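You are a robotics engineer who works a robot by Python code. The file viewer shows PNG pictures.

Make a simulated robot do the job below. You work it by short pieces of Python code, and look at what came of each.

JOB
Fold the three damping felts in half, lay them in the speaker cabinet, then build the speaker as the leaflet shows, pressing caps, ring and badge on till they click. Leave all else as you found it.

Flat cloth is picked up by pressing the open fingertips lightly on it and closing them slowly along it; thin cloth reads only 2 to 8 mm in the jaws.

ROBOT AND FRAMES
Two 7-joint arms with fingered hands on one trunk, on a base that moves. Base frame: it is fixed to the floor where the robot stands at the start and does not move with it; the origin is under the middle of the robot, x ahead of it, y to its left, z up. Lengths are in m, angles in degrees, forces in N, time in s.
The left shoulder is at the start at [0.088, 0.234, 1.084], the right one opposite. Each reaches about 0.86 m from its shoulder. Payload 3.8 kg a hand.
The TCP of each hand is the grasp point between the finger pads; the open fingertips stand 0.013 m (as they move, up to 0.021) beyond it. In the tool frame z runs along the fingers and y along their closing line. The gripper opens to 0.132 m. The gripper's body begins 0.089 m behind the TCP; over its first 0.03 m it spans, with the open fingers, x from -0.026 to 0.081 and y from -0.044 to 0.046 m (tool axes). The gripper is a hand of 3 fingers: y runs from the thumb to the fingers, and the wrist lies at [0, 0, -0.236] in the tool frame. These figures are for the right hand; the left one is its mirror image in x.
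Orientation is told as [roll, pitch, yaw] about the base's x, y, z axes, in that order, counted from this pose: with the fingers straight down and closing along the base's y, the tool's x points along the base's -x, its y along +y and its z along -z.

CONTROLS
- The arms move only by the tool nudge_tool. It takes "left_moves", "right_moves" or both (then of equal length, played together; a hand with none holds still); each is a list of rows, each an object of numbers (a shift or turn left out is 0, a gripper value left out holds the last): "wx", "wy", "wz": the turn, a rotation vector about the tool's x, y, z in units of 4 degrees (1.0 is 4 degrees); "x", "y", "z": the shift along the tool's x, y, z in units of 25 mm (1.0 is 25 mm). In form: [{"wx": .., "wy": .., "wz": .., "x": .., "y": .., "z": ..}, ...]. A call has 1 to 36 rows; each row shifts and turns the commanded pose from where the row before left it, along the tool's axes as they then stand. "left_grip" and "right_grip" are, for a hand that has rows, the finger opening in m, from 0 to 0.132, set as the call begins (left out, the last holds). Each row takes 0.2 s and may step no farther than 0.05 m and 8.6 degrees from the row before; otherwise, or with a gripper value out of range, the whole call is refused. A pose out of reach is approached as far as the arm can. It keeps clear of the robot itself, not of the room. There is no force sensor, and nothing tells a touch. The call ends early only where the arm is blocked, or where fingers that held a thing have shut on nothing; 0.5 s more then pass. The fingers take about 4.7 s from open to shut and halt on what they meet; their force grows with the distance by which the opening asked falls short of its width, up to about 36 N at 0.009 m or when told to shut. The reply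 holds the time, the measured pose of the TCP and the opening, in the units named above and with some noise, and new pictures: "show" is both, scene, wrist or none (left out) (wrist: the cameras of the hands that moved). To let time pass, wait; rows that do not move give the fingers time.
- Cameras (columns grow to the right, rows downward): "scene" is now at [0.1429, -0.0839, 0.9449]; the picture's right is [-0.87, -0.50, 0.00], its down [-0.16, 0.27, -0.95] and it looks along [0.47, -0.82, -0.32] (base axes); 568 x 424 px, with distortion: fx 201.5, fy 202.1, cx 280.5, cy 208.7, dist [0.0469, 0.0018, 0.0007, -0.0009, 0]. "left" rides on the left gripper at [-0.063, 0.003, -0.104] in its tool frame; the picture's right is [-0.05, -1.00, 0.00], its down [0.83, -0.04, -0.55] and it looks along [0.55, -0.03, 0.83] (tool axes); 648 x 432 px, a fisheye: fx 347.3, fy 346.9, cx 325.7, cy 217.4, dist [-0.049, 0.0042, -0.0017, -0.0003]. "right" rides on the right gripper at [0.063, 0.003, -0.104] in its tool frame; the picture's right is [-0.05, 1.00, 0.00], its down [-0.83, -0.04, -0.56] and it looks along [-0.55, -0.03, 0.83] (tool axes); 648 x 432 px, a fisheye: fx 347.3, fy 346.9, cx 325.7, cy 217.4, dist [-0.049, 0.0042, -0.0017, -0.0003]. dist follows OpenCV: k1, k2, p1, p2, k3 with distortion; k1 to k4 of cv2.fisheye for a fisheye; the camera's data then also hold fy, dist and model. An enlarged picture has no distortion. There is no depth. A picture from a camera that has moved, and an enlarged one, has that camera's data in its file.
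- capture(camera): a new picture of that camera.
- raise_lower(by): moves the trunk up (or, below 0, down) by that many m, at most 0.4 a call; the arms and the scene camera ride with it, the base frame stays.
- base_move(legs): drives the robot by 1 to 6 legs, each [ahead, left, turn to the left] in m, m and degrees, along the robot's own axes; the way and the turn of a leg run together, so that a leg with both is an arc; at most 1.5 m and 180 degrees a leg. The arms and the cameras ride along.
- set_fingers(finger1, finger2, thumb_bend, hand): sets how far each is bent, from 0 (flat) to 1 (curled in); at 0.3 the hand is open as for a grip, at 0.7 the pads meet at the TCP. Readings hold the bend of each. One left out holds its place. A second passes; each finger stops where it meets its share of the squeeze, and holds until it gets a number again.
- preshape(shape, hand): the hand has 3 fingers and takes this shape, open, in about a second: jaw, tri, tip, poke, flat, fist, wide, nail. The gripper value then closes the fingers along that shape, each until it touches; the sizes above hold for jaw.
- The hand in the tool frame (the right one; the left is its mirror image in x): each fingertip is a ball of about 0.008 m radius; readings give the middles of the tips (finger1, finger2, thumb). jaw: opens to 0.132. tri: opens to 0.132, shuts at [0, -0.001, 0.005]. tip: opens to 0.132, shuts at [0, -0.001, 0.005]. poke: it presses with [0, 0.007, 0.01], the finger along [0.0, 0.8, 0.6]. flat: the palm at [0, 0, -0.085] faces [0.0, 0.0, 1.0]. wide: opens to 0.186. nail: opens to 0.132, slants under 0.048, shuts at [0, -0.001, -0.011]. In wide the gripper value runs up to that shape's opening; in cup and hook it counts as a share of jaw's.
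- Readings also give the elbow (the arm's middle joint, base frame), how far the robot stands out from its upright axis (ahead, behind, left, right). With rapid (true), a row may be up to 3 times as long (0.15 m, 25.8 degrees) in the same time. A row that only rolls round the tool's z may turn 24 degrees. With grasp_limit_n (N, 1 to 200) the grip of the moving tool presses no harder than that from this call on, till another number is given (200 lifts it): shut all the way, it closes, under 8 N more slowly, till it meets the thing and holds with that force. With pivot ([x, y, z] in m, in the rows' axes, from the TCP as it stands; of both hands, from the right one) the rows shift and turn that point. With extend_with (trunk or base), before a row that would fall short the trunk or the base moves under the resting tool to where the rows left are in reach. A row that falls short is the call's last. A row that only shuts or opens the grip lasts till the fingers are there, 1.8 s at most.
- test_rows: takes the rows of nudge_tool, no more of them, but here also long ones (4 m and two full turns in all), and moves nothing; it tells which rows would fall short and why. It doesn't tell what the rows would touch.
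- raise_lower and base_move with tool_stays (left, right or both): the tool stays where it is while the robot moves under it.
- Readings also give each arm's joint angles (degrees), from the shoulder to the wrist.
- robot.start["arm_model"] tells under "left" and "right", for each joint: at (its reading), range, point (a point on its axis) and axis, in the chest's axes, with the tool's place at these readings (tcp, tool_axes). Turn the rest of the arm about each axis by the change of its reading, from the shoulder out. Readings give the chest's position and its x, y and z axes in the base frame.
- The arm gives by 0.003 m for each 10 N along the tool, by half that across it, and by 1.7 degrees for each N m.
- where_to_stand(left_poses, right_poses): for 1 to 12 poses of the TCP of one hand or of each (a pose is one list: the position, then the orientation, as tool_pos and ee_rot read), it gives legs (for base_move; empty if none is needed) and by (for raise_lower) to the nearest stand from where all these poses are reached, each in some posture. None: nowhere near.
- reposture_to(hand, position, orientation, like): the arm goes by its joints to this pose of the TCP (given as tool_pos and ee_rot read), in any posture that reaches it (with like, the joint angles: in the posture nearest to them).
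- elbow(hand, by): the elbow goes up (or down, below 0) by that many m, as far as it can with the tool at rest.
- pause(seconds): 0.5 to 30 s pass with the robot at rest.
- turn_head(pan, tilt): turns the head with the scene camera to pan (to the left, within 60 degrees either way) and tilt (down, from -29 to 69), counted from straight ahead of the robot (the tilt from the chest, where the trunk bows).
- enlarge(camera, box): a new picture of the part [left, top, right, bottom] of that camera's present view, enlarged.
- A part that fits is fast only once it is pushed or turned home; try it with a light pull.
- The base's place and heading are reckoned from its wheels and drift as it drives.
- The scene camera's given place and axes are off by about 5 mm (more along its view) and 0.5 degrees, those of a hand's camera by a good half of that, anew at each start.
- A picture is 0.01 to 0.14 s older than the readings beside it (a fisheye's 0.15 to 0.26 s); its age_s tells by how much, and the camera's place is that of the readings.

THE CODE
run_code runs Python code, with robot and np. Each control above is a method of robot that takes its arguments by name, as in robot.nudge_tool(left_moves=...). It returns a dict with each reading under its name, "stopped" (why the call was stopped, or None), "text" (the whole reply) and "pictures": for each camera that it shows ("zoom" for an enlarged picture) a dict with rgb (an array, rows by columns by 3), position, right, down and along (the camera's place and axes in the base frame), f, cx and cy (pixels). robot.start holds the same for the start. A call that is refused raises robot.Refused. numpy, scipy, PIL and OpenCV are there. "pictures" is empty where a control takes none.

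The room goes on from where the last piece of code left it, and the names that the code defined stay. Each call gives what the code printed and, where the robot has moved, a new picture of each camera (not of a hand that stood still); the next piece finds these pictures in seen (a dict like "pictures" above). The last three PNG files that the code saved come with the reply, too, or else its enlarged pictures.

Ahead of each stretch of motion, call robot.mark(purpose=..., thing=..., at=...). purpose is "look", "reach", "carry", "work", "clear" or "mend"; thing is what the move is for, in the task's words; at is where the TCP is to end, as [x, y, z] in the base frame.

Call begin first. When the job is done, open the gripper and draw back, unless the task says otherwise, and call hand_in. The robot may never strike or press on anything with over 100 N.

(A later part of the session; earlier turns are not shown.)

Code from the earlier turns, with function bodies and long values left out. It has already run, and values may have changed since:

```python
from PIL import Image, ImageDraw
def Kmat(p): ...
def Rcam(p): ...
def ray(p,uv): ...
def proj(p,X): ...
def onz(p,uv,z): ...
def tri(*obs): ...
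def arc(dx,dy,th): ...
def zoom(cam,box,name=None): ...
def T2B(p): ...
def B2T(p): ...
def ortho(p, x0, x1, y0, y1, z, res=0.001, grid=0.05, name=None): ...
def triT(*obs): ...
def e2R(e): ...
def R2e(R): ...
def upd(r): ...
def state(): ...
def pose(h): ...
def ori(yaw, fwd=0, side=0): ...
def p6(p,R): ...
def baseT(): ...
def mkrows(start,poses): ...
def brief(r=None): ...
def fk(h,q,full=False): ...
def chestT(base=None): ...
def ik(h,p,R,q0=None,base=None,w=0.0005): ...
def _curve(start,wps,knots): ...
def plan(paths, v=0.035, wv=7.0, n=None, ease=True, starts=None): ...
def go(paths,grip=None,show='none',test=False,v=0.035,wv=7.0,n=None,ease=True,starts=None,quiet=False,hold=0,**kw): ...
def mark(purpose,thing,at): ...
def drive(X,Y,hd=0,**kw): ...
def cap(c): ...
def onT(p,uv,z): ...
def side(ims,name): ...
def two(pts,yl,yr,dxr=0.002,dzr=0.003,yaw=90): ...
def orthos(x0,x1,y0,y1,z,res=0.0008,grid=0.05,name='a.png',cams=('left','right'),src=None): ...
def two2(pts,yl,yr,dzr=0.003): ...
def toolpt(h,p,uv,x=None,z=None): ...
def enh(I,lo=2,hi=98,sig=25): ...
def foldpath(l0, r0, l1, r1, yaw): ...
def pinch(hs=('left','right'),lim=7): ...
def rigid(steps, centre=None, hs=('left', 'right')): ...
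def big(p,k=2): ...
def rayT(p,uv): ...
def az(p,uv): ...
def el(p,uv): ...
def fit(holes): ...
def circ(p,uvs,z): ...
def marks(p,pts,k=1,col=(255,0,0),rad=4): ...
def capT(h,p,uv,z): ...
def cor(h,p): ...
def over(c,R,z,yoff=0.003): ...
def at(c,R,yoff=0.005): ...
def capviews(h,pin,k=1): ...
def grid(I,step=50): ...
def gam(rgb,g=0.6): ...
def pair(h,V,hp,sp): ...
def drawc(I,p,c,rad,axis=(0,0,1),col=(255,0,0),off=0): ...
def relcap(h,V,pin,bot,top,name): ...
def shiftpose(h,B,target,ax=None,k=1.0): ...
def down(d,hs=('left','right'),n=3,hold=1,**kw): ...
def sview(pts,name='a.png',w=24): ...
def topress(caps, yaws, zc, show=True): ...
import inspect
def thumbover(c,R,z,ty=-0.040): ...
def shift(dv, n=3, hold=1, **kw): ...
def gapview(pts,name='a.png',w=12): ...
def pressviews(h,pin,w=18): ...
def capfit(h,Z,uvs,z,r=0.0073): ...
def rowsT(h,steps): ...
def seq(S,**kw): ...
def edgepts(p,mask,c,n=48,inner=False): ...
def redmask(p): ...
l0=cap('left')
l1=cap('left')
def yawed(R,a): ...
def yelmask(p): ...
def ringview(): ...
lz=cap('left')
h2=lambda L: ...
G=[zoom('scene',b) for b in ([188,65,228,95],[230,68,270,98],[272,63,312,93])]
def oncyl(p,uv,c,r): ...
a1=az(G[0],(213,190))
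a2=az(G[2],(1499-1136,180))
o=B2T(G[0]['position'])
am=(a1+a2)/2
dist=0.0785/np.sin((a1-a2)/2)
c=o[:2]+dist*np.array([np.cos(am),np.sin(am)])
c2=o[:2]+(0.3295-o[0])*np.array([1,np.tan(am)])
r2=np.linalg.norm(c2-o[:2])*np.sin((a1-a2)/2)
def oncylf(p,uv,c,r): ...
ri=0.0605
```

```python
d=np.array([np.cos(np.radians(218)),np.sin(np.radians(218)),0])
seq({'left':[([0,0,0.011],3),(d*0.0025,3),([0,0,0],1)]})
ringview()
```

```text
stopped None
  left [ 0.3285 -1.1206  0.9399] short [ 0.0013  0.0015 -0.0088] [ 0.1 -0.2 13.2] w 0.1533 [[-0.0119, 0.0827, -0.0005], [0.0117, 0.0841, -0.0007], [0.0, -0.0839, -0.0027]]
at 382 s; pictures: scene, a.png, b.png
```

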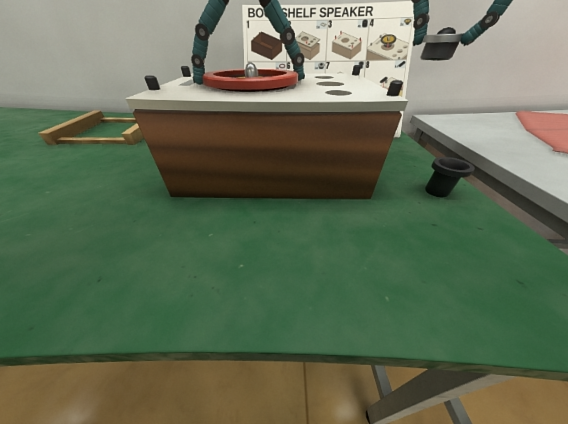

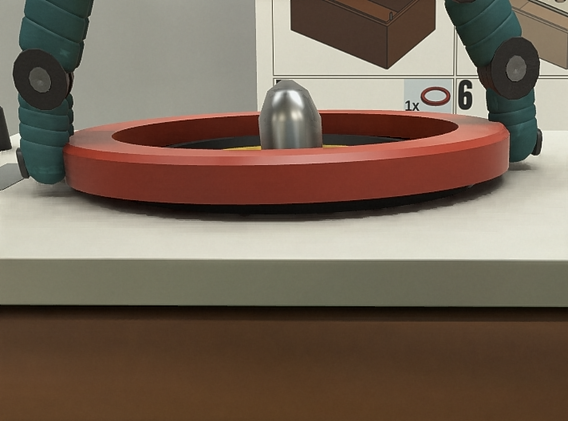

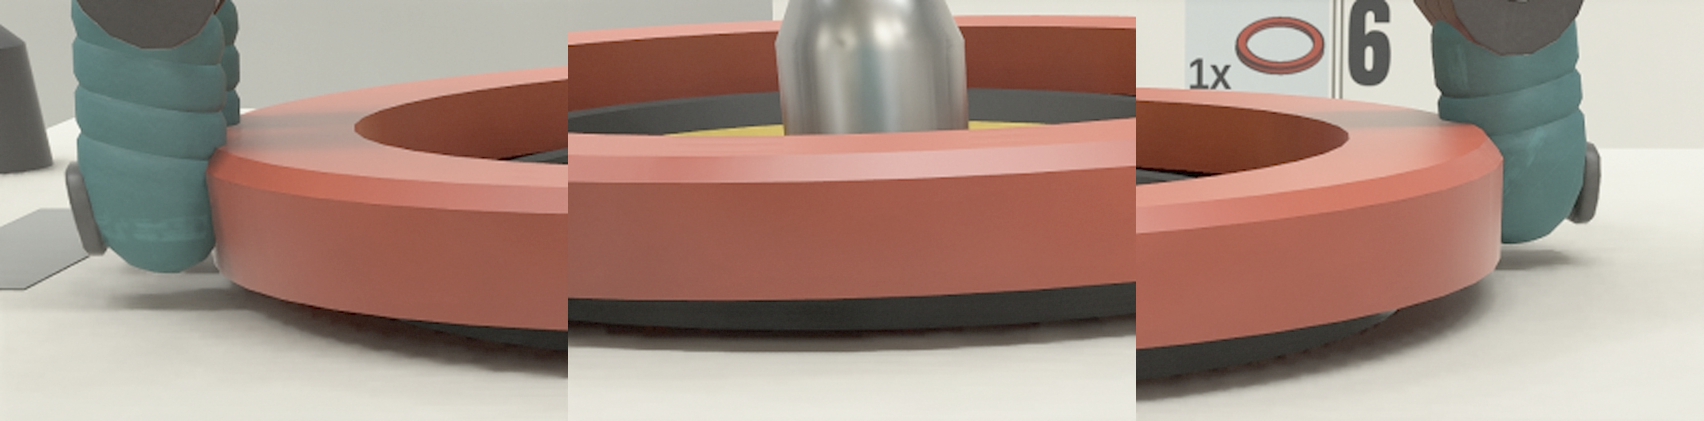

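```python
Wq=zoom('scene',[190,35,310,125]);c3_=c2+[-0.002,0.0015]
print('hover (level) far',[oncylf(Wq,uv,c3_,ri) for uv in ((180,123),(290,119),(380,121))],'near',[oncyl(Wq,uv,c3_,ri) for uv in ((180,151),(290,152),(380,147))],'shoulder',[oncyl(Wq,uv,c3_,r2) for uv in ((150,164),(290,166),(420,159))],'bottom',[oncyl(Wq,uv,c3_,r2) for uv in ((150,206),(290,208),(420,199))])
G=[zoom('scene',b) for b in ([188,65,228,95],[230,68,270,98],[272,63,312,93])]
print('now far',[oncylf(G[1],uv,c2,ri) for uv in ((10,45),(180,31),(420,26),(560,28))],'near',[oncyl(G[1],uv,c2,ri) for uv in ((10,135),(284,134),(560,117))])
l2=cap('left')
for l in (l0,l1,lz,l2):
    m=redmask(l)&(np.hypot(*np.meshgrid(np.arange(648)-330,np.arange(432)-150))<215)
    print([round(p[1],1) for p in edgepts(l,m,(328,160),n=4)][1],np.array(edgepts(l,m,(328,160),inner=True,n=4)).round(1).tolist())
Zl=zoom('left',[150,0,510,345]);Image.fromarray(gam(Zl['rgb'],0.55)).resize((1296,1296),Image.BICUBIC).save('a.png')
```

```text
hover (level) far [(46, 0.9585), (3, 0.9583), (327, 0.9584)] near [(156, 0.9594), (189, 0.9596), (217, 0.9597)] shoulder [(158, 0.958), (188, 0.9581), (218, 0.9581)] bottom [(156, 0.9474), (188, 0.9477), (218, 0.9478)]
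now far [(45, 0.9449), (22, 0.9449), (351, 0.9451), (332, 0.9456)] near [(156, 0.9478), (185, 0.9485), (213, 0.9488)]
338.5 [[491.5, 160.0], [328.0, 317.5], [158.5, 160.0], [328.0, 13.0]]
338.5 [[491.0, 160.0], [328.0, 315.5], [158.5, 160.0], [328.0, 13.0]]
343.0 [[491.0, 160.0], [328.0, 241.0], [163.0, 160.0], [328.0, 13.0]]
341.0 [[495.5, 160.0], [328.0, 319.5], [158.5, 160.0], [328.0, 12.5]]
at 382 s; pictures: a.png
```

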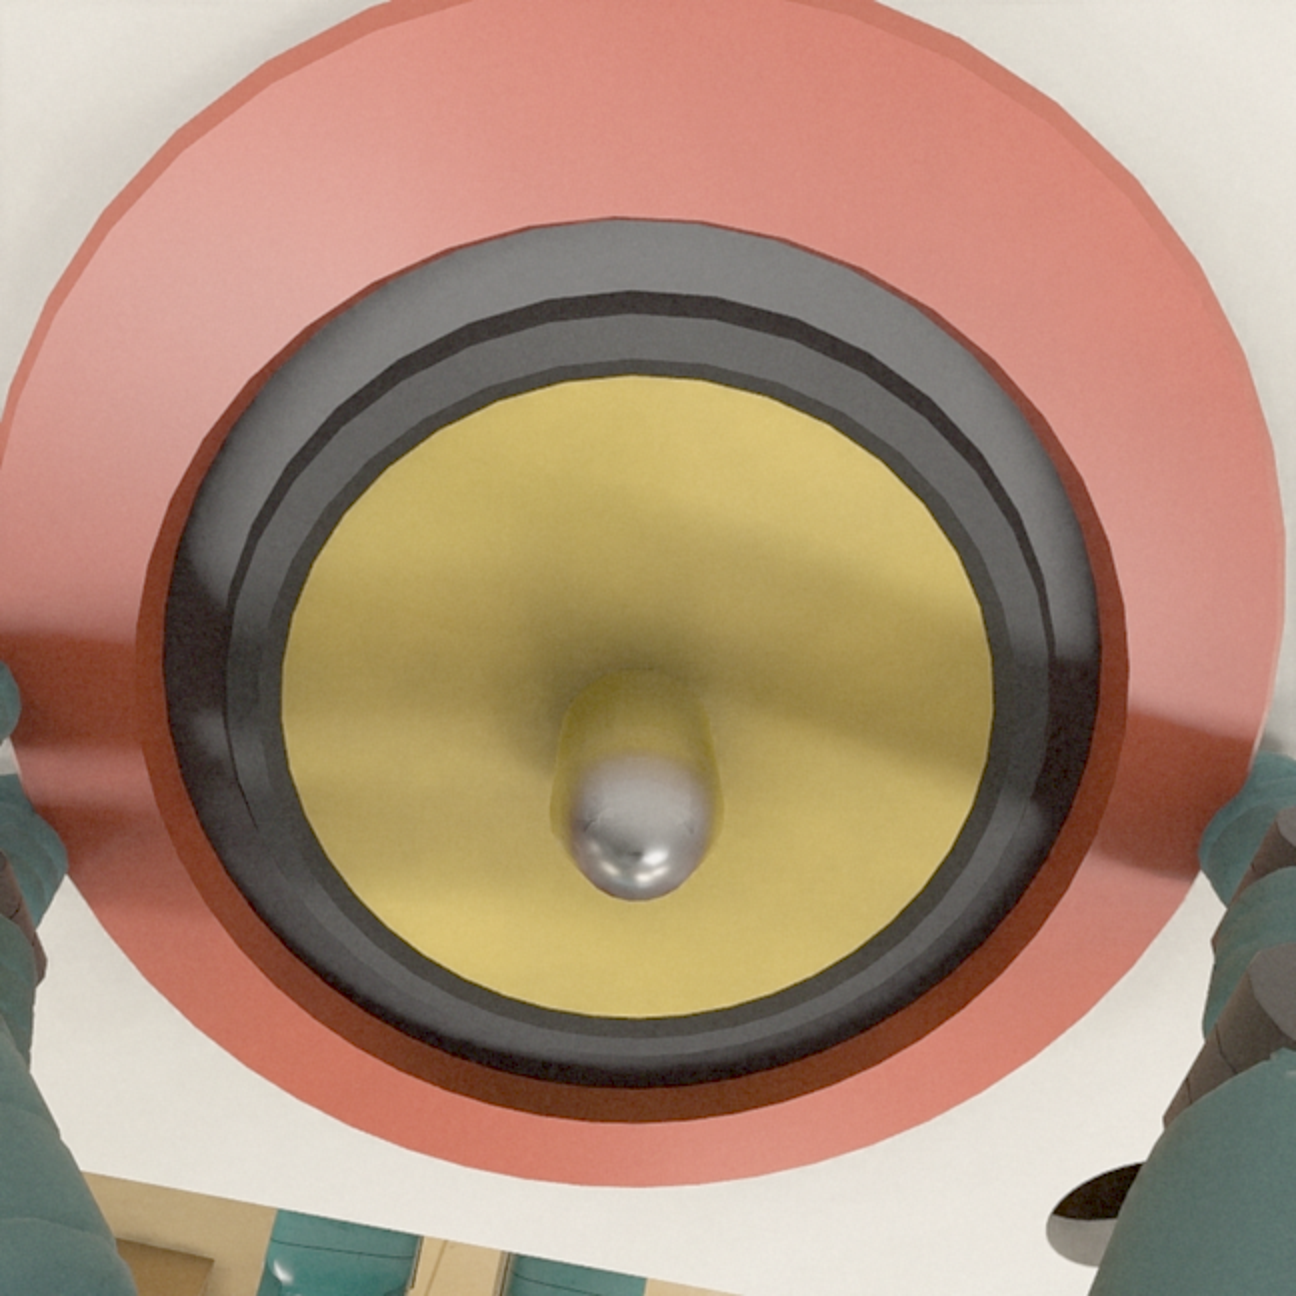

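```python
seq({'left':[([0,0.0005,0.0035],2),([-0.001,0,0],1),([0,0,0],1)]})
ringview()
```

```text
stopped None
  left [ 0.3276 -1.1208  0.9405] short [ 0.0001 -0.0007 -0.0029] [ 0.2 -0.2 13.2] w 0.1521 [[-0.0119, 0.0827, -0.0005], [0.0117, 0.0841, -0.0007], [0.0004, -0.084, -0.0003]]
at 383 s; pictures: scene, a.png, b.png
```

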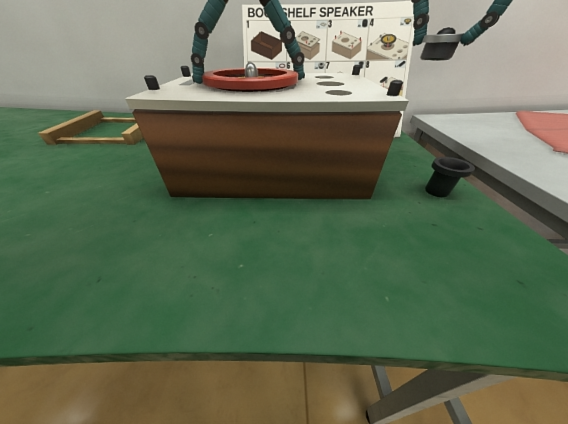

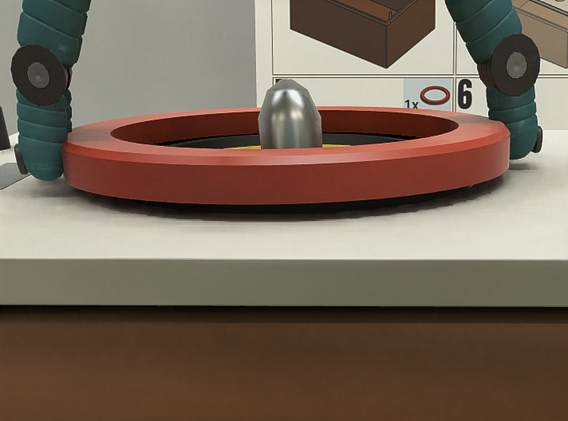

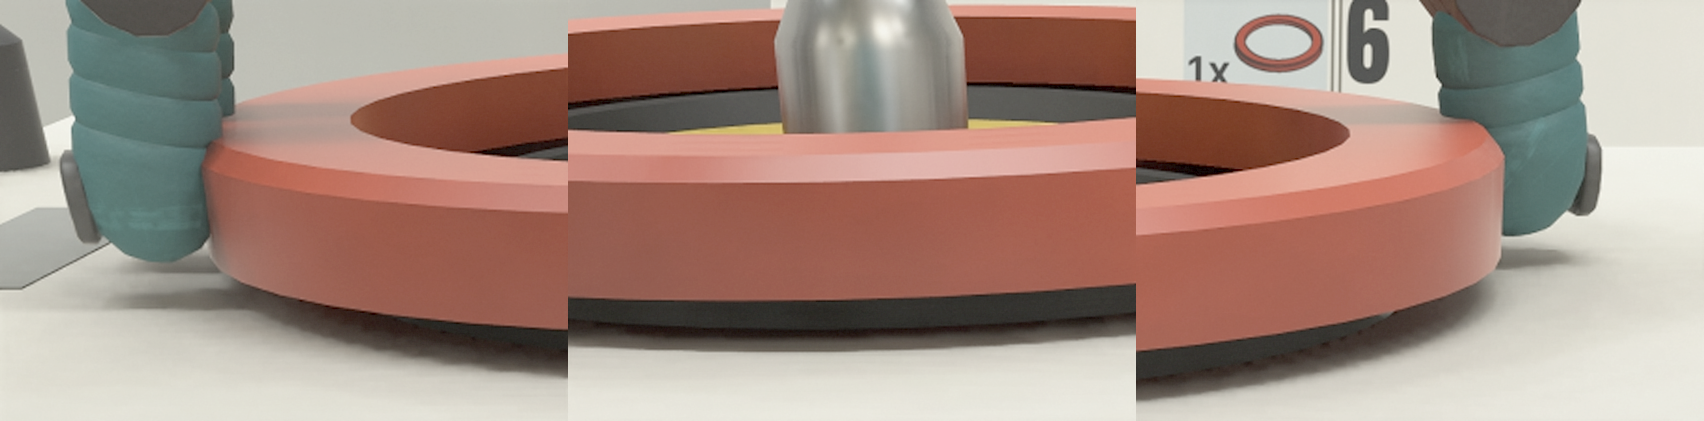

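```python
Zl=zoom('left',[150,0,510,345]);Image.fromarray(gam(Zl['rgb'],0.55)).resize((1296,1296),Image.BICUBIC).save('a.png')
side([gam(zoom('left',[290,270,370,350])['rgb'],0.4),gam(zoom('right',[60,320,130,400])['rgb'],0.6)],'b.png')
```

```text
at 383 s; pictures: a.png, b.png
```

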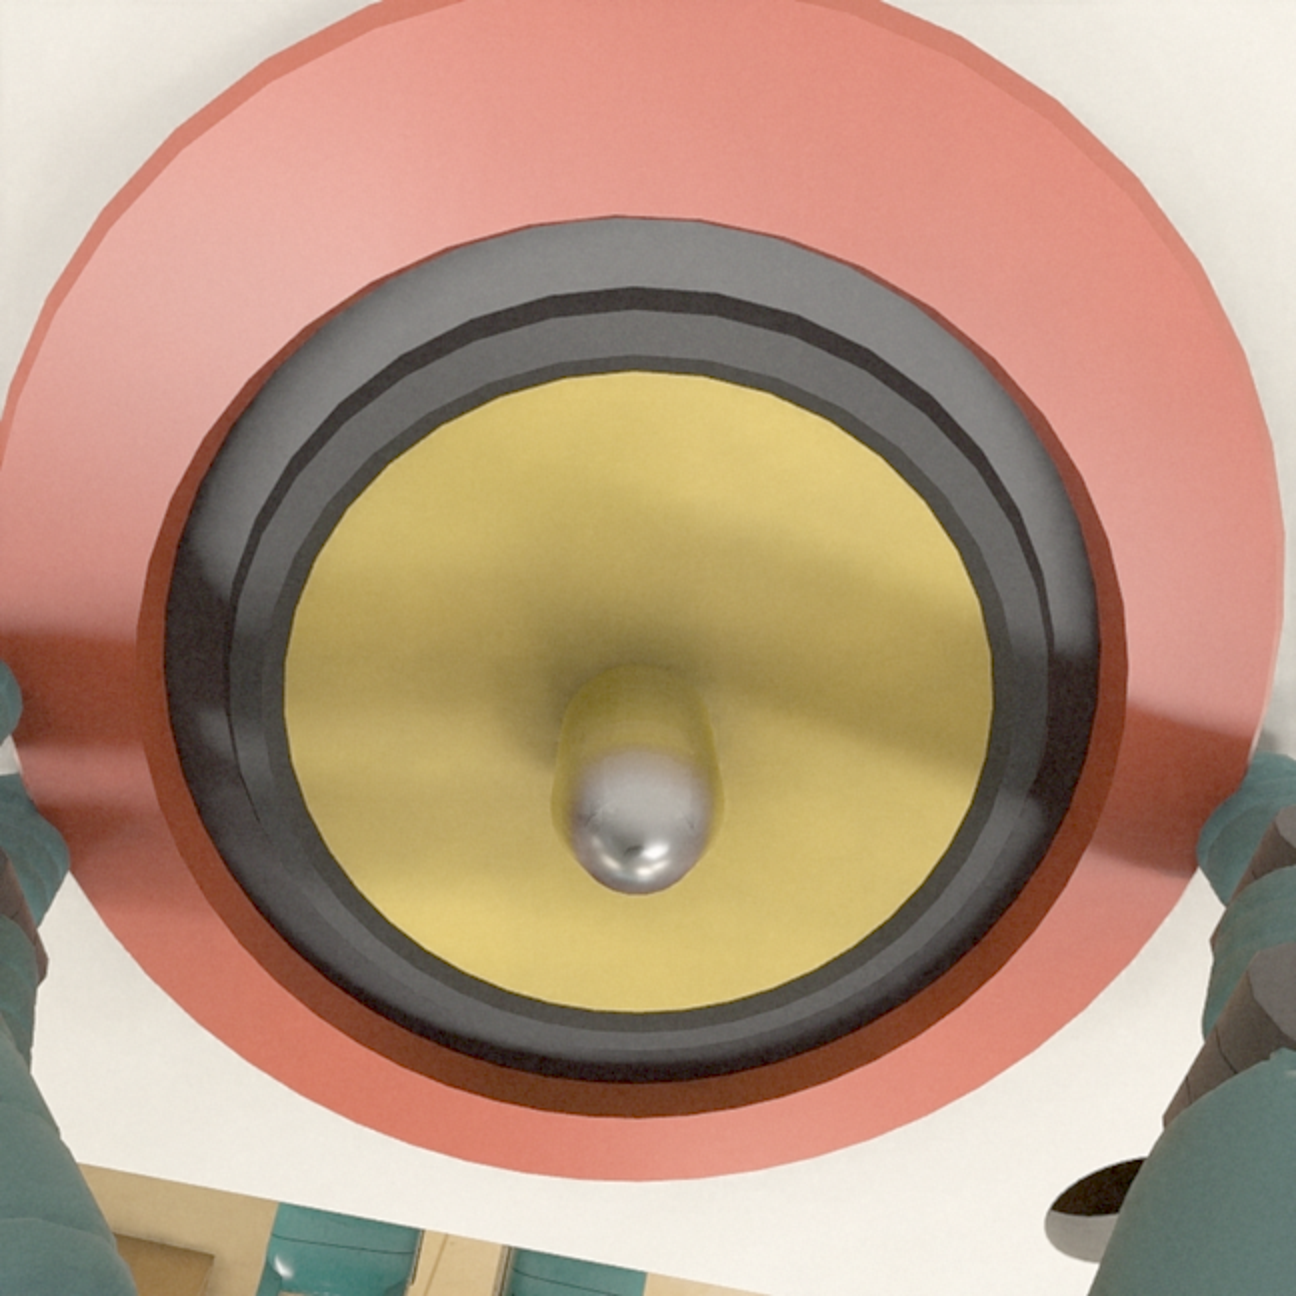

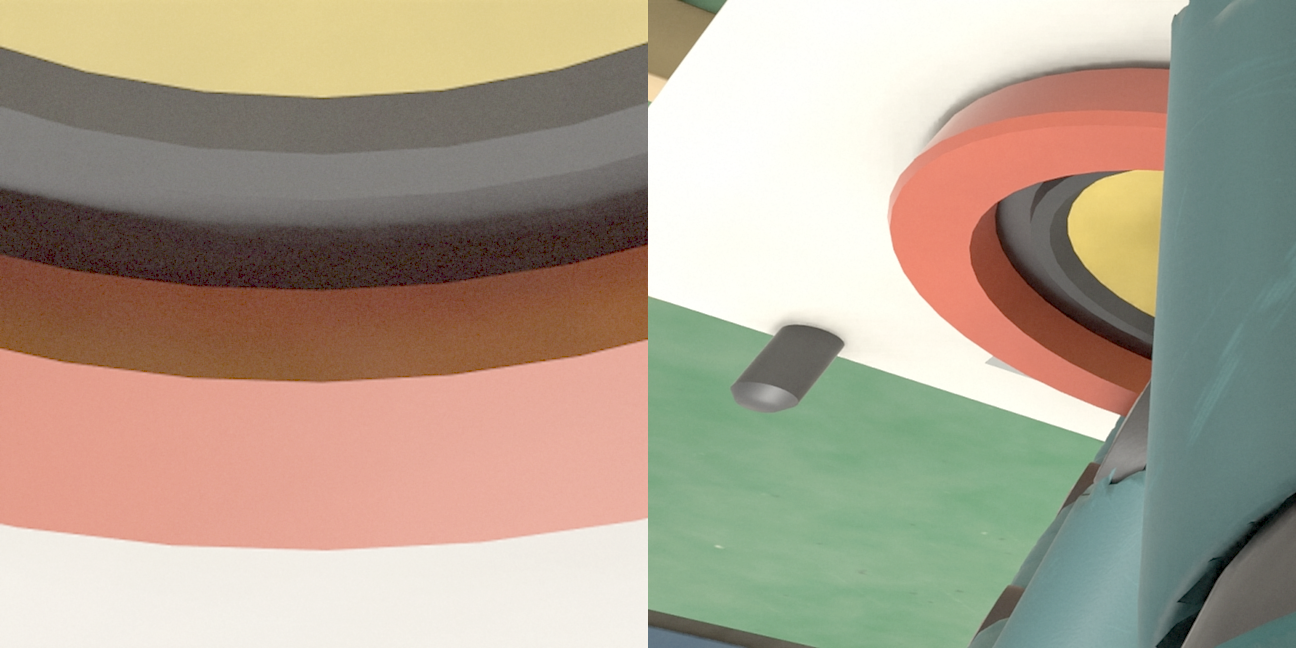

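```python
from scipy.ndimage import map_coordinates,gaussian_filter1d
def polar(p,c,z,rs,angs):
    P=np.array([[c[0]+r*np.cos(a),c[1]+r*np.sin(a),z] for a in angs for r in rs]);uv=proj(p,T2B(P))
    return np.stack([map_coordinates(p['rgb'][...,k].astype(float),[uv[:,1],uv[:,0]],order=1,cval=0).reshape(len(angs),len(rs)) for k in range(3)],-1)
def fitr(angs,r):
    A=np.c_[np.ones(len(angs)),np.cos(angs),np.sin(angs)];ok=np.ones(len(r),bool)
    for _ in range(4):
        s=np.linalg.lstsq(A[ok],r[ok],rcond=None)[0];e=r-A@s;ok=np.abs(e)<max(2*e[ok].std(),1e-4)
    return (s*1000).round(2),round(float(e[ok].std()*1000),2),int(ok.sum())
def concentric(zb=0.9315,gap=0.0043):
    Z=cor('left',zoom('left',[150,0,510,345]));angs=np.radians(np.arange(0,360,3.));c=np.array([0.329,-1.121])
    out={}
    rs=np.arange(0.042,0.051,0.00005);I=polar(Z,c,zb+0.005,rs,angs);f=I[...,0]-I[...,2]
    out['yellow']=fitr(angs,rs[np.argmin(gaussian_filter1d(f,3,axis=1,order=1),1)])
    rs=np.arange(0.0478,0.0520,0.00005);I=polar(Z,c,zb+0.0078,rs,angs);f=np.log(I[...,2]+8)
    out['surround']=fitr(angs,rs[np.argmax(gaussian_filter1d(f,3,axis=1,order=1),1)])
    rs=np.arange(0.056,0.064,0.00005);I=polar(Z,c,zb+0.004+gap,rs,angs);f=(I[...,0]+6)/(I[...,1]+I[...,2]+12)
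    out['ring']=fitr(angs,rs[np.argmax(gaussian_filter1d(np.minimum(f,1.0),3,axis=1,order=1),1)])
    for k,v in out.items():print(k,v)
    return out
concentric();concentric(0.930)
```

```text
yellow (array([47.1 , -0.28, -0.34]), 0.05, 111)
surround (array([48.97, -0.3 , -0.34]), 0.06, 99)
ring (array([59.7 ,  0.05,  0.61]), 0.28, 115)
yellow (array([47.73, -1.05, -0.57]), 0.05, 110)
surround (array([49.64, -1.08, -0.57]), 0.06, 100)
ring (array([60.54, -0.72,  0.39]), 0.27, 113)
at 383 s; pictures: 660_zoom.png, 661_zoom.png
```

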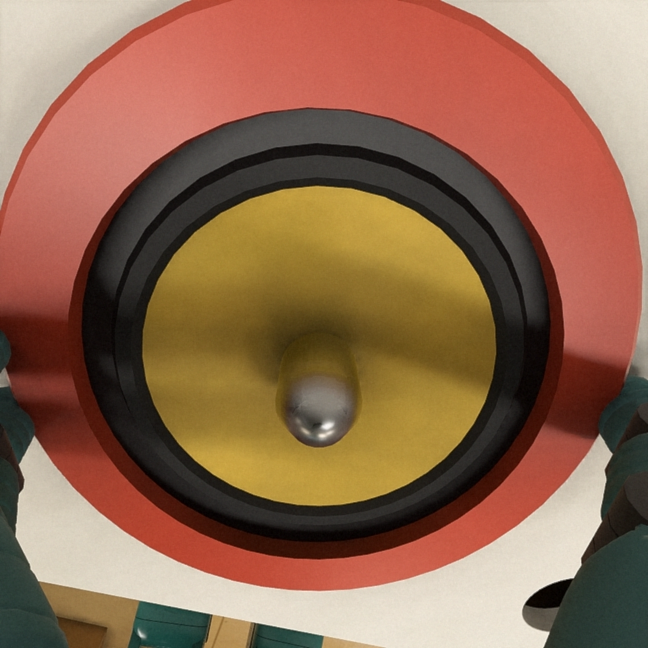

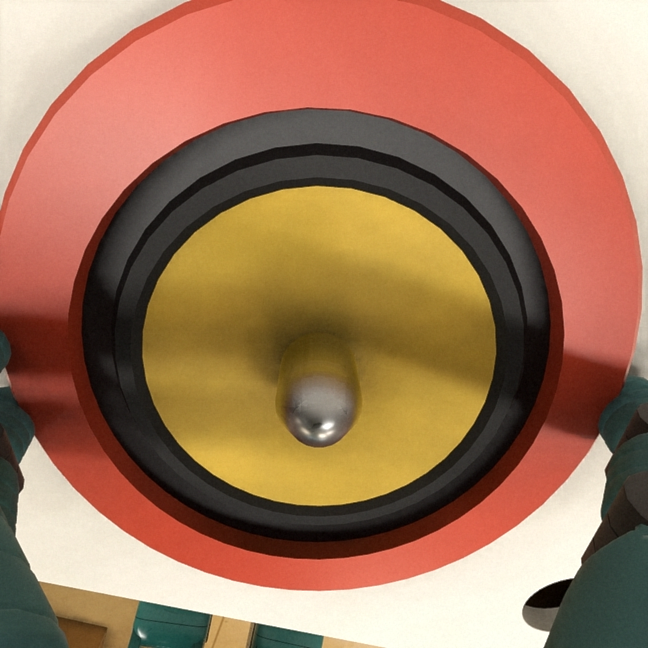

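```python
seq({'left':[([0.0013,0.0006,0.0035],2),([0,0,0],1)]})
concentric(gap=0.0043+pose('left')[0][2]-0.9405)
ringview()
```

```text
stopped None
  left [ 0.3272 -1.1223  0.9434] short [-0.0017 -0.0021 -0.0006] [ 0.4 -0.1 13. ] w 0.1518 [[-0.0119, 0.0827, -0.0005], [0.0117, 0.0841, -0.0007], [-0.0004, -0.0843, -0.0019]]
yellow (array([47.88, -0.4 , -0.27]), 0.05, 114)
surround (array([49.82, -0.43, -0.25]), 0.07, 91)
ring (array([59.19,  0.26, -0.59]), 0.09, 101)
at 383 s; pictures: scene, a.png, b.png
```

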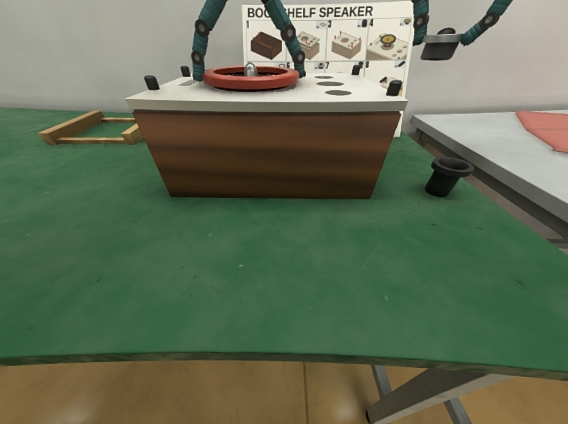

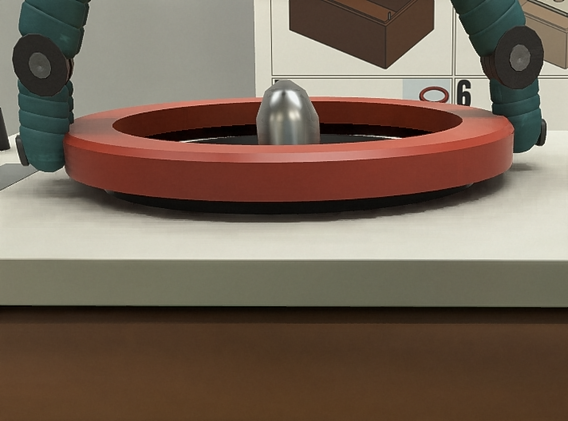

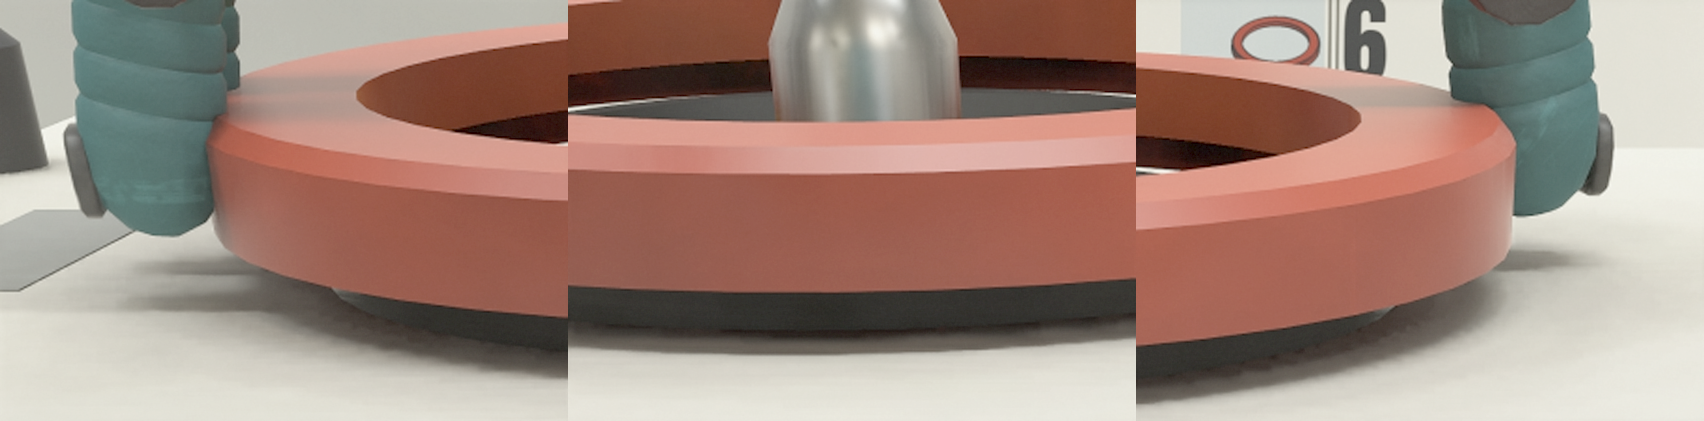

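```python
concentric(gap=0.0065);concentric(gap=0.0072)
G=[zoom('scene',b) for b in ([188,65,228,95],[230,60,270,90],[272,63,312,93])]
side([gam(g['rgb'],0.5) for g in G],'b.png')
```

```text
yellow (array([47.89, -0.4 , -0.28]), 0.05, 113)
surround (array([49.8 , -0.4 , -0.31]), 0.08, 91)
ring (array([59.61, -0.13, -0.71]), 0.11, 111)
yellow (array([47.89, -0.4 , -0.27]), 0.05, 116)
surround (array([49.82, -0.43, -0.28]), 0.08, 92)
ring (array([59.23,  0.22, -0.63]), 0.1, 113)
at 383 s; pictures: b.png
```

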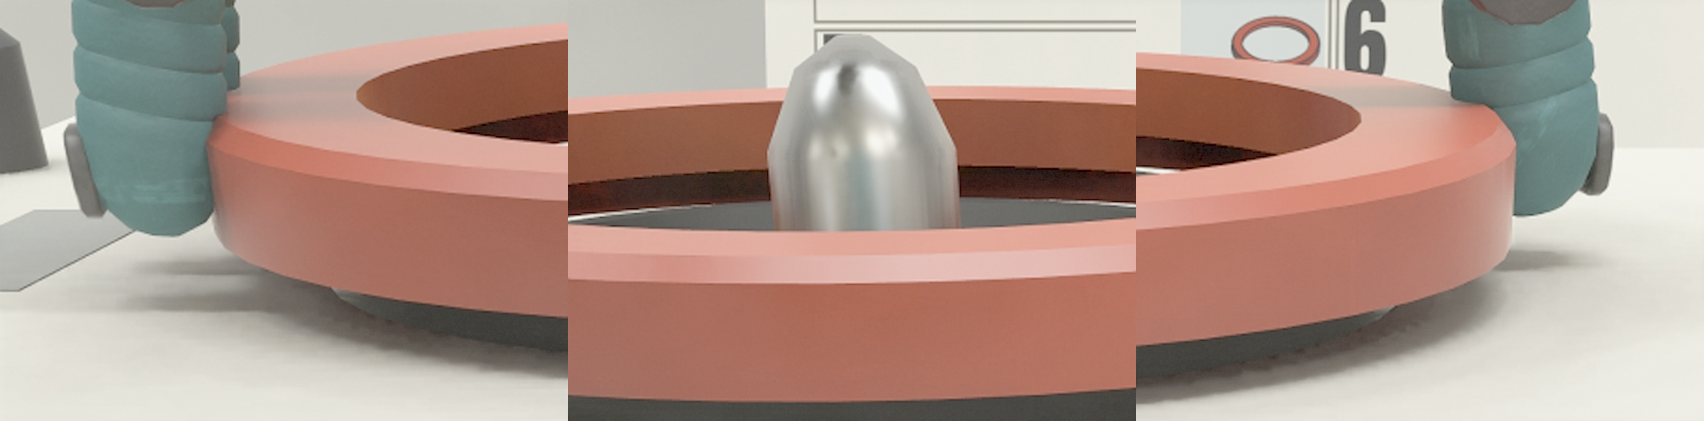

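```python
seq({'left':[([0.0003,0.0002,-0.006],4),([0,0,0],2)]})
concentric(gap=0.0043+pose('left')[0][2]-0.9405)
ringview()
```

```text
stopped None
  left [ 0.328 -1.121  0.939] short [0.0005 0.0011 0.0016] [ 0.3 -0.1 13.1] w 0.1515 [[-0.0119, 0.0827, -0.0005], [0.0117, 0.0841, -0.0007], [-0.0001, -0.084, -0.001]]
yellow (array([47.  ,  0.46,  0.09]), 0.04, 114)
surround (array([48.88,  0.43,  0.1 ]), 0.06, 94)
ring (array([59.23,  1.33,  0.85]), 0.08, 109)
at 385 s; pictures: scene, left, a.png, b.png
```

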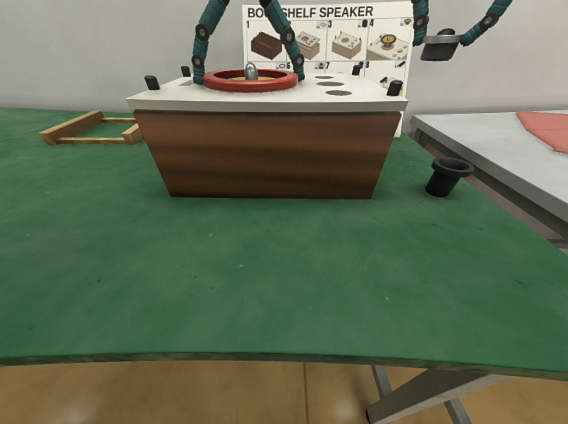

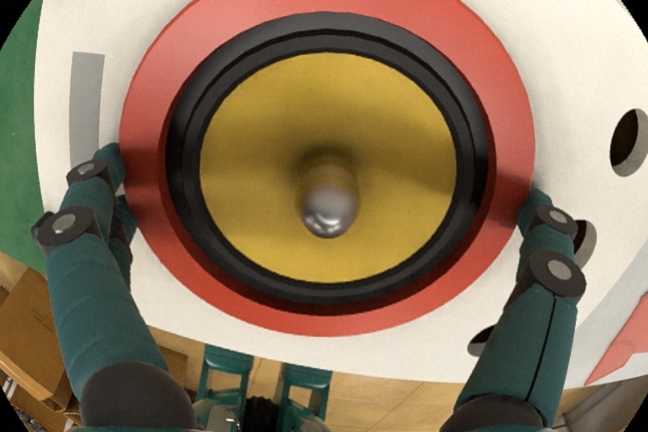

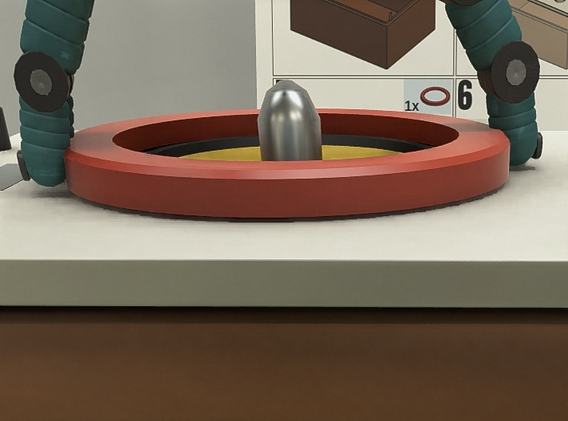

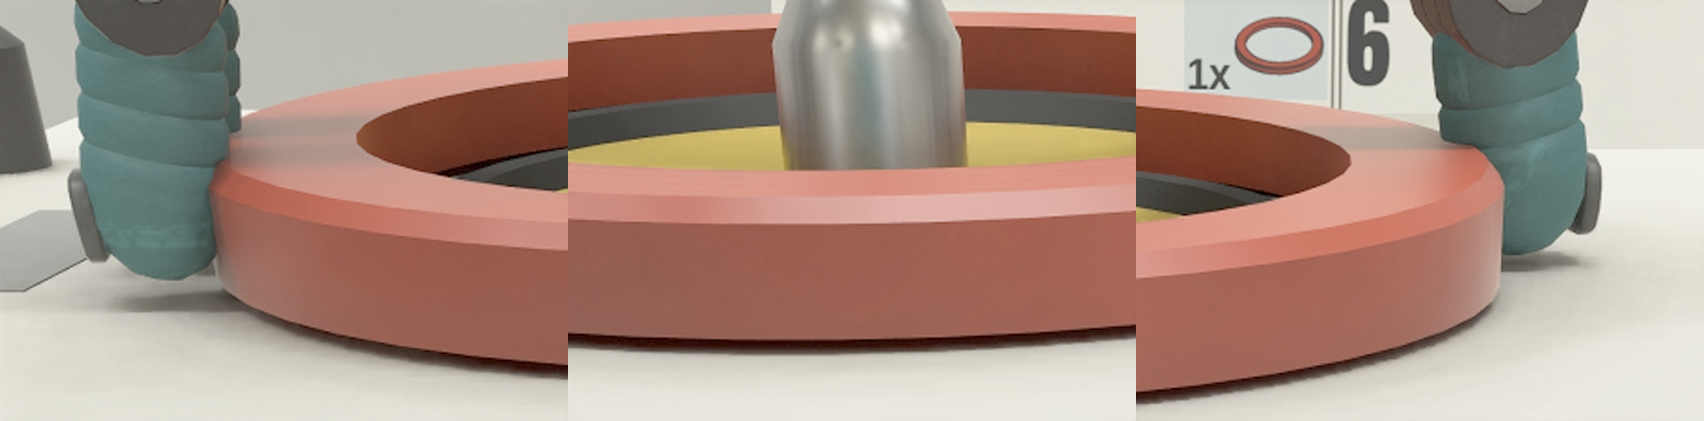

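```python
seq({'left':[([0.001,0.001,-0.0095],5),([0,0,0],1)]})
ringview()
```

```text
stopped None
  left [ 0.3282 -1.1211  0.9374] short [-0.0007 -0.0011  0.0079] [ 0.1 -0.4 13. ] w 0.1518 [[-0.0121, 0.0847, -0.0011], [0.0117, 0.0841, -0.0007], [-0.0001, -0.084, -0.001]]
at 386 s; pictures: scene, a.png, b.png
```

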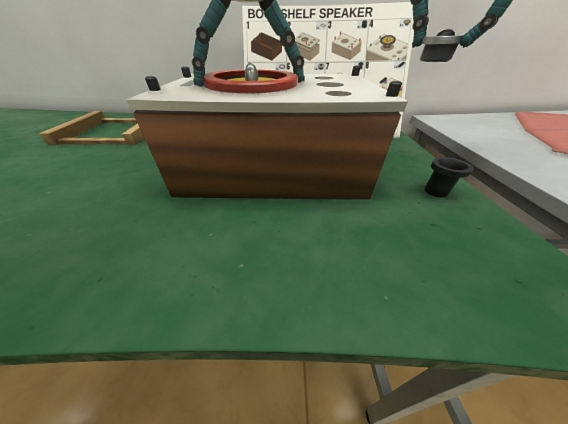

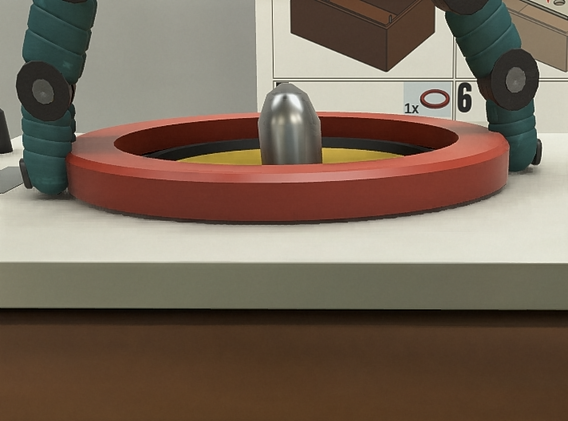

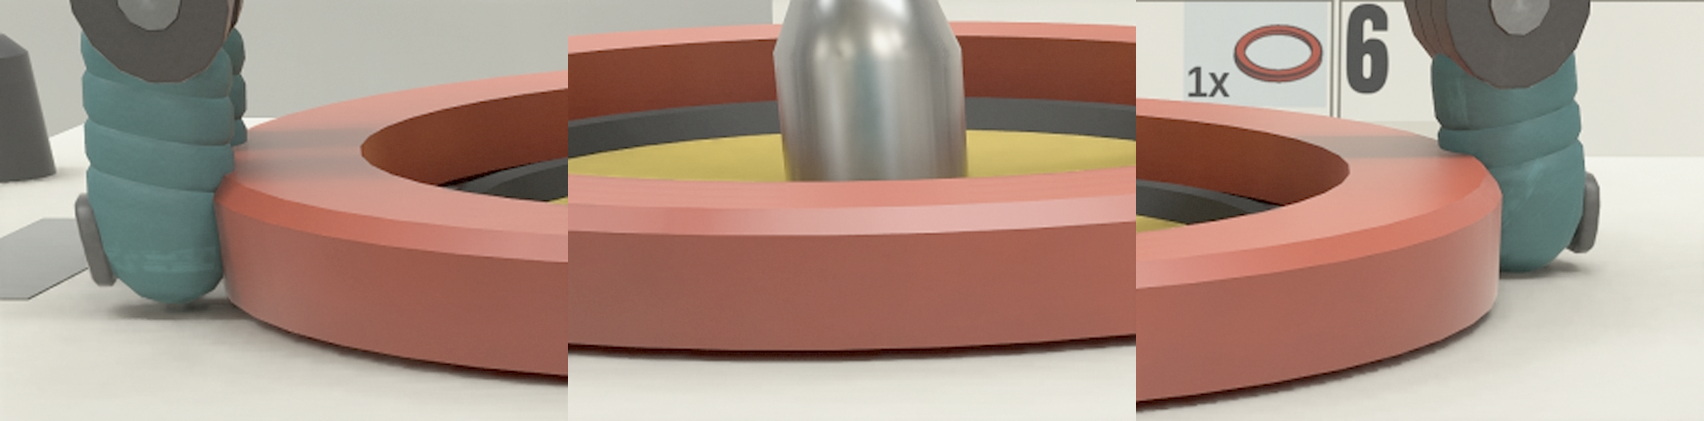

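```python
brief()
mark('work','ring',[0.3285,-1.121,0.955])
seq({'left':[([0,0,0.0105],2)]})
seq({'left':[([0,0,0.001],1),([0,0,0.024],3)]},left_grip=0.162,grasp_limit_n=200)
pl,Rl=pose('left')
go({'left':[([0.3288,-1.1208,0.963],ori(13))]},n=3,hold=3,grip=0.116)
ringview()
```

```text
t 385.9 stopped None base [-0.2786 -1.1719] 0.0
  left [ 0.3282 -1.1211  0.9374] [ 0.1 -0.4 13. ] w 0.1518 tips [[-0.0121, 0.0847, -0.0011], [0.0117, 0.0841, -0.0007], [-0.0001, -0.084, -0.001]] q [104.7, 29.2, -71.5, 54.9, -90.8, 91.9, -29.2]
  right [ 0.3591 -1.4335  0.9902] [ -0.4  -0.3 139.8] w 0.0504 tips [[0.0123, 0.0332, 0.0055], [-0.0118, 0.0323, 0.0052], [0.0003, -0.0347, 0.0036]] q [103.0, 50.6, -69.5, 52.1, -87.9, 96.5, -25.6]
stopped None
  left [ 0.3282 -1.121   0.9393] short [-0.      0.0001 -0.0086] [ 0.2 -0.1 13. ] w 0.1518 [[-0.012, 0.083, -0.0013], [0.0117, 0.0841, -0.0007], [-0.0001, -0.084, -0.001]]
stopped None
  left [ 0.3284 -1.1215  0.9639] short [ 0.0003 -0.0004 -0.0004] [ 0.4 -0.1 13. ] w 0.1626 [[-0.0118, 0.089, -0.004], [0.0122, 0.0881, -0.0039], [0.0001, -0.0902, -0.0057]]
t 389.6 stopped None base [-0.2786 -1.1719] 0.0
  left [ 0.3284 -1.1204  0.9623] [ 0.  0. 13.] w 0.1164 tips [[-0.0123, 0.0655, 0.0057], [0.0123, 0.067, 0.0057], [-0.0004, -0.0671, 0.0048]] q [106.8, 29.9, -70.6, 54.6, -89.5, 94.2, -29.6]
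  right [ 0.3602 -1.4336  0.9903] [ -0.4  -0.3 139.8] w 0.0504 tips [[0.0123, 0.0332, 0.0055], [-0.0118, 0.0323, 0.0052], [0.0003, -0.0347, 0.0036]] q [103.2, 50.7, -69.4, 52.3, -87.9, 96.6, -25.6]
at 390 s; pictures: scene, left, a.png, b.png
```

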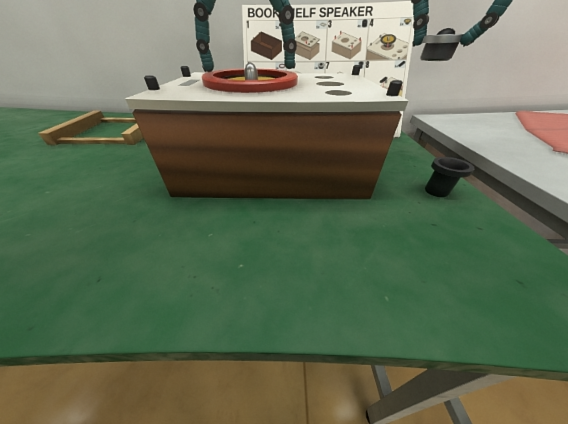

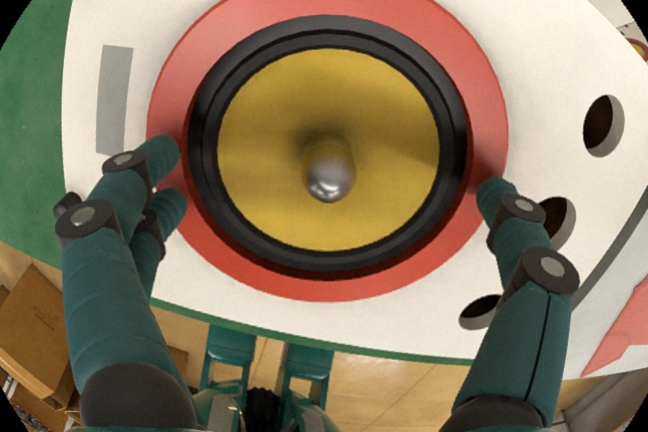

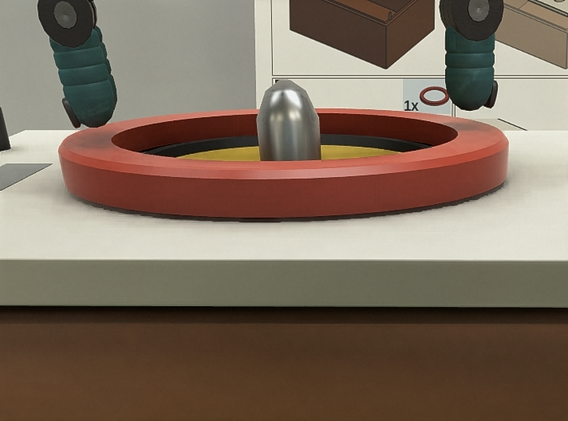

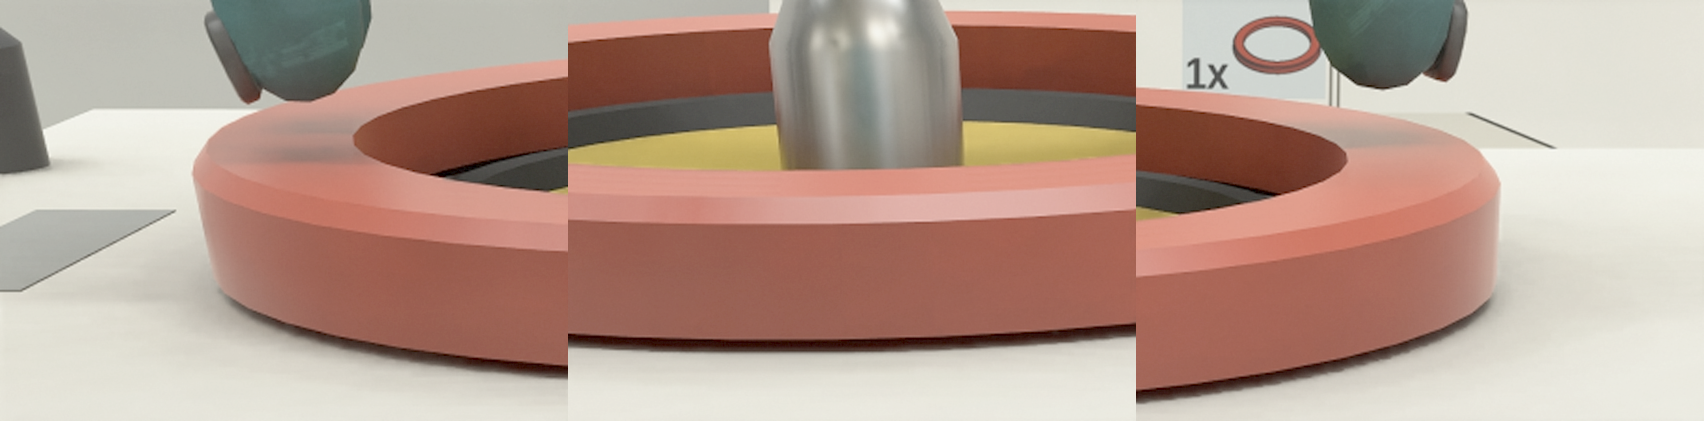

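```python
Wq=zoom('scene',[200,45,300,120]);cw=np.array([0.3295,-1.1195])
print('woofer surround inner top: near',oncyl(Wq,(292,209),cw,0.049),'far',oncylf(Wq,(380,163),cw,0.049),'flange top near',oncyl(Wq,(290,234),cw,0.066),'bottom',oncyl(Wq,(290,250),cw,0.066))
G=[zoom('scene',b) for b in ([188,65,228,95],[230,68,270,98],[272,63,312,93])]
a1=az(G[0],(193,175));a2=az(G[2],(1501-1136,182));o=B2T(G[0]['position']);am=(a1+a2)/2;c2=o[:2]+(0.3295-o[0])*np.array([1,np.tan(am)]);r2=np.linalg.norm(c2-o[:2])*np.sin((a1-a2)/2);print(c2,r2)
print('ring inner top far',[oncylf(G[0],uv,c2,ri) for uv in ((480,88),(560,76))],[oncylf(G[1],uv,c2,ri) for uv in ((10,40),(180,27),(420,25),(560,30))],[oncylf(G[2],uv,c2,ri) for uv in ((10,106),(110,119))])
print('ring inner top near',[oncyl(G[0],uv,c2,ri) for uv in ((480,184),(560,192))],[oncyl(G[1],uv,c2,ri) for uv in ((10,165),(284,169),(560,156))],[oncyl(G[2],uv,c2,ri) for uv in ((10,219),(110,204))])
print('ring bottom',[oncyl(G[0],uv,c2,r2) for uv in ((262,315),(350,340),(460,356),(560,365))],[oncyl(G[1],uv,c2,r2) for uv in ((10,333),(284,339),(560,324))],[oncyl(G[2],uv,c2,r2) for uv in ((5,389),(150,368),(260,342),(335,312))])
print('surround top far now',[oncylf(G[1],uv,c2,0.05) for uv in ((10,111),(180,93),(420,88),(560,94))])
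side([gam(zoom('scene',[194,74,218,92])['rgb'],0.6),gam(zoom('scene',[240,82,264,100])['rgb'],0.6),gam(zoom('scene',[282,74,306,92])['rgb'],0.6)],'b.png')
Image.fromarray(gam(zoom('right',[62,322,122,382])['rgb'],0.8)).save('a.png')
```

```text
woofer surround inner top: near (185, 0.9401) far (331, 0.9394) flange top near (185, 0.937) bottom (185, 0.9333)
[ 0.3295 -1.1179] 0.07974854938248084
ring inner top far [(64, 0.9453), (50, 0.9453)] [(44, 0.9452), (21, 0.9452), (350, 0.9451), (331, 0.9453)] [(324, 0.9451), (306, 0.9452)]
ring inner top near [(141, 0.9451), (152, 0.9453)] [(157, 0.945), (185, 0.9453), (214, 0.9451)] [(220, 0.9453), (235, 0.9451)]
ring bottom [(127, 0.9329), (140, 0.933), (152, 0.9331), (161, 0.9332)] [(164, 0.9333), (185, 0.9332), (206, 0.9332)] [(209, 0.9333), (222, 0.9334), (236, 0.9334), (251, 0.9333)]
surround top far now [(54, 0.9391), (25, 0.9391), (348, 0.9392), (323, 0.9396)]
at 390 s; pictures: b.png, a.png
```

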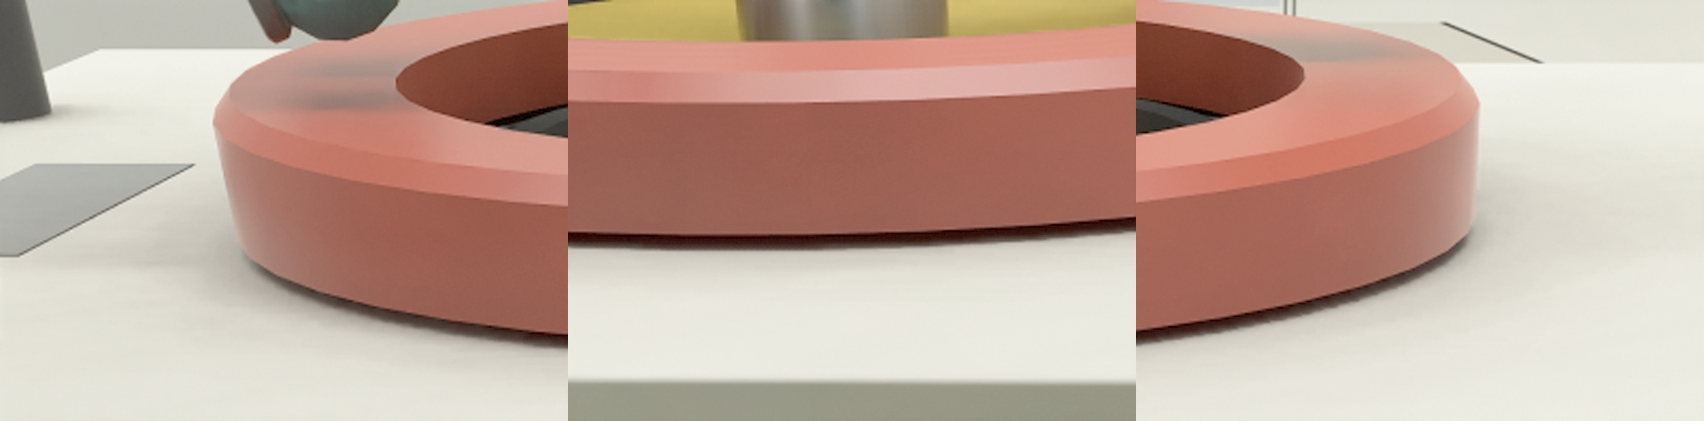

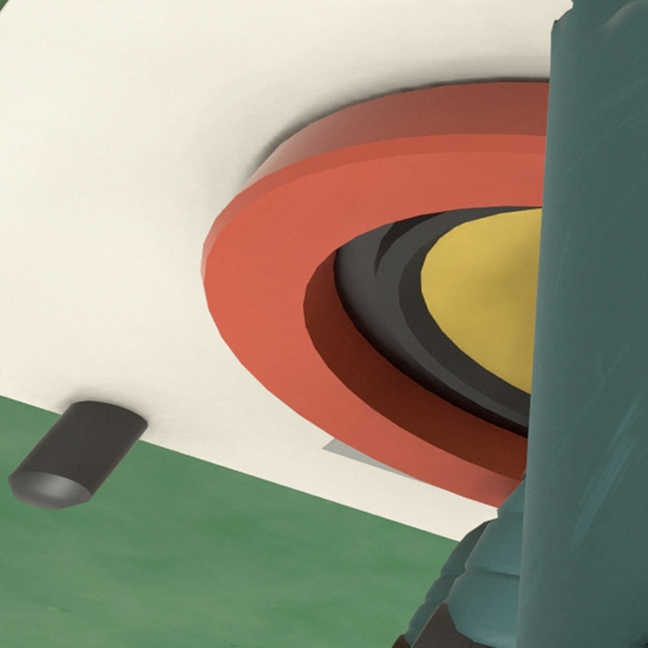

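```python
seq({'left':[([0.0005,0,-0.004],1),([0,0,-0.0145],6),([0,0,0],1)]})
ringview()
```

```text
stopped None
  left [ 0.3287 -1.1215  0.9558] short [-0.0002 -0.0011  0.012 ] [-0.1 -0.3 13. ] w 0.1161 [[-0.0125, 0.0656, 0.0048], [0.012, 0.0672, 0.0047], [0.0003, -0.0675, 0.0051]]
at 392 s; pictures: scene, left, a.png, b.png
```

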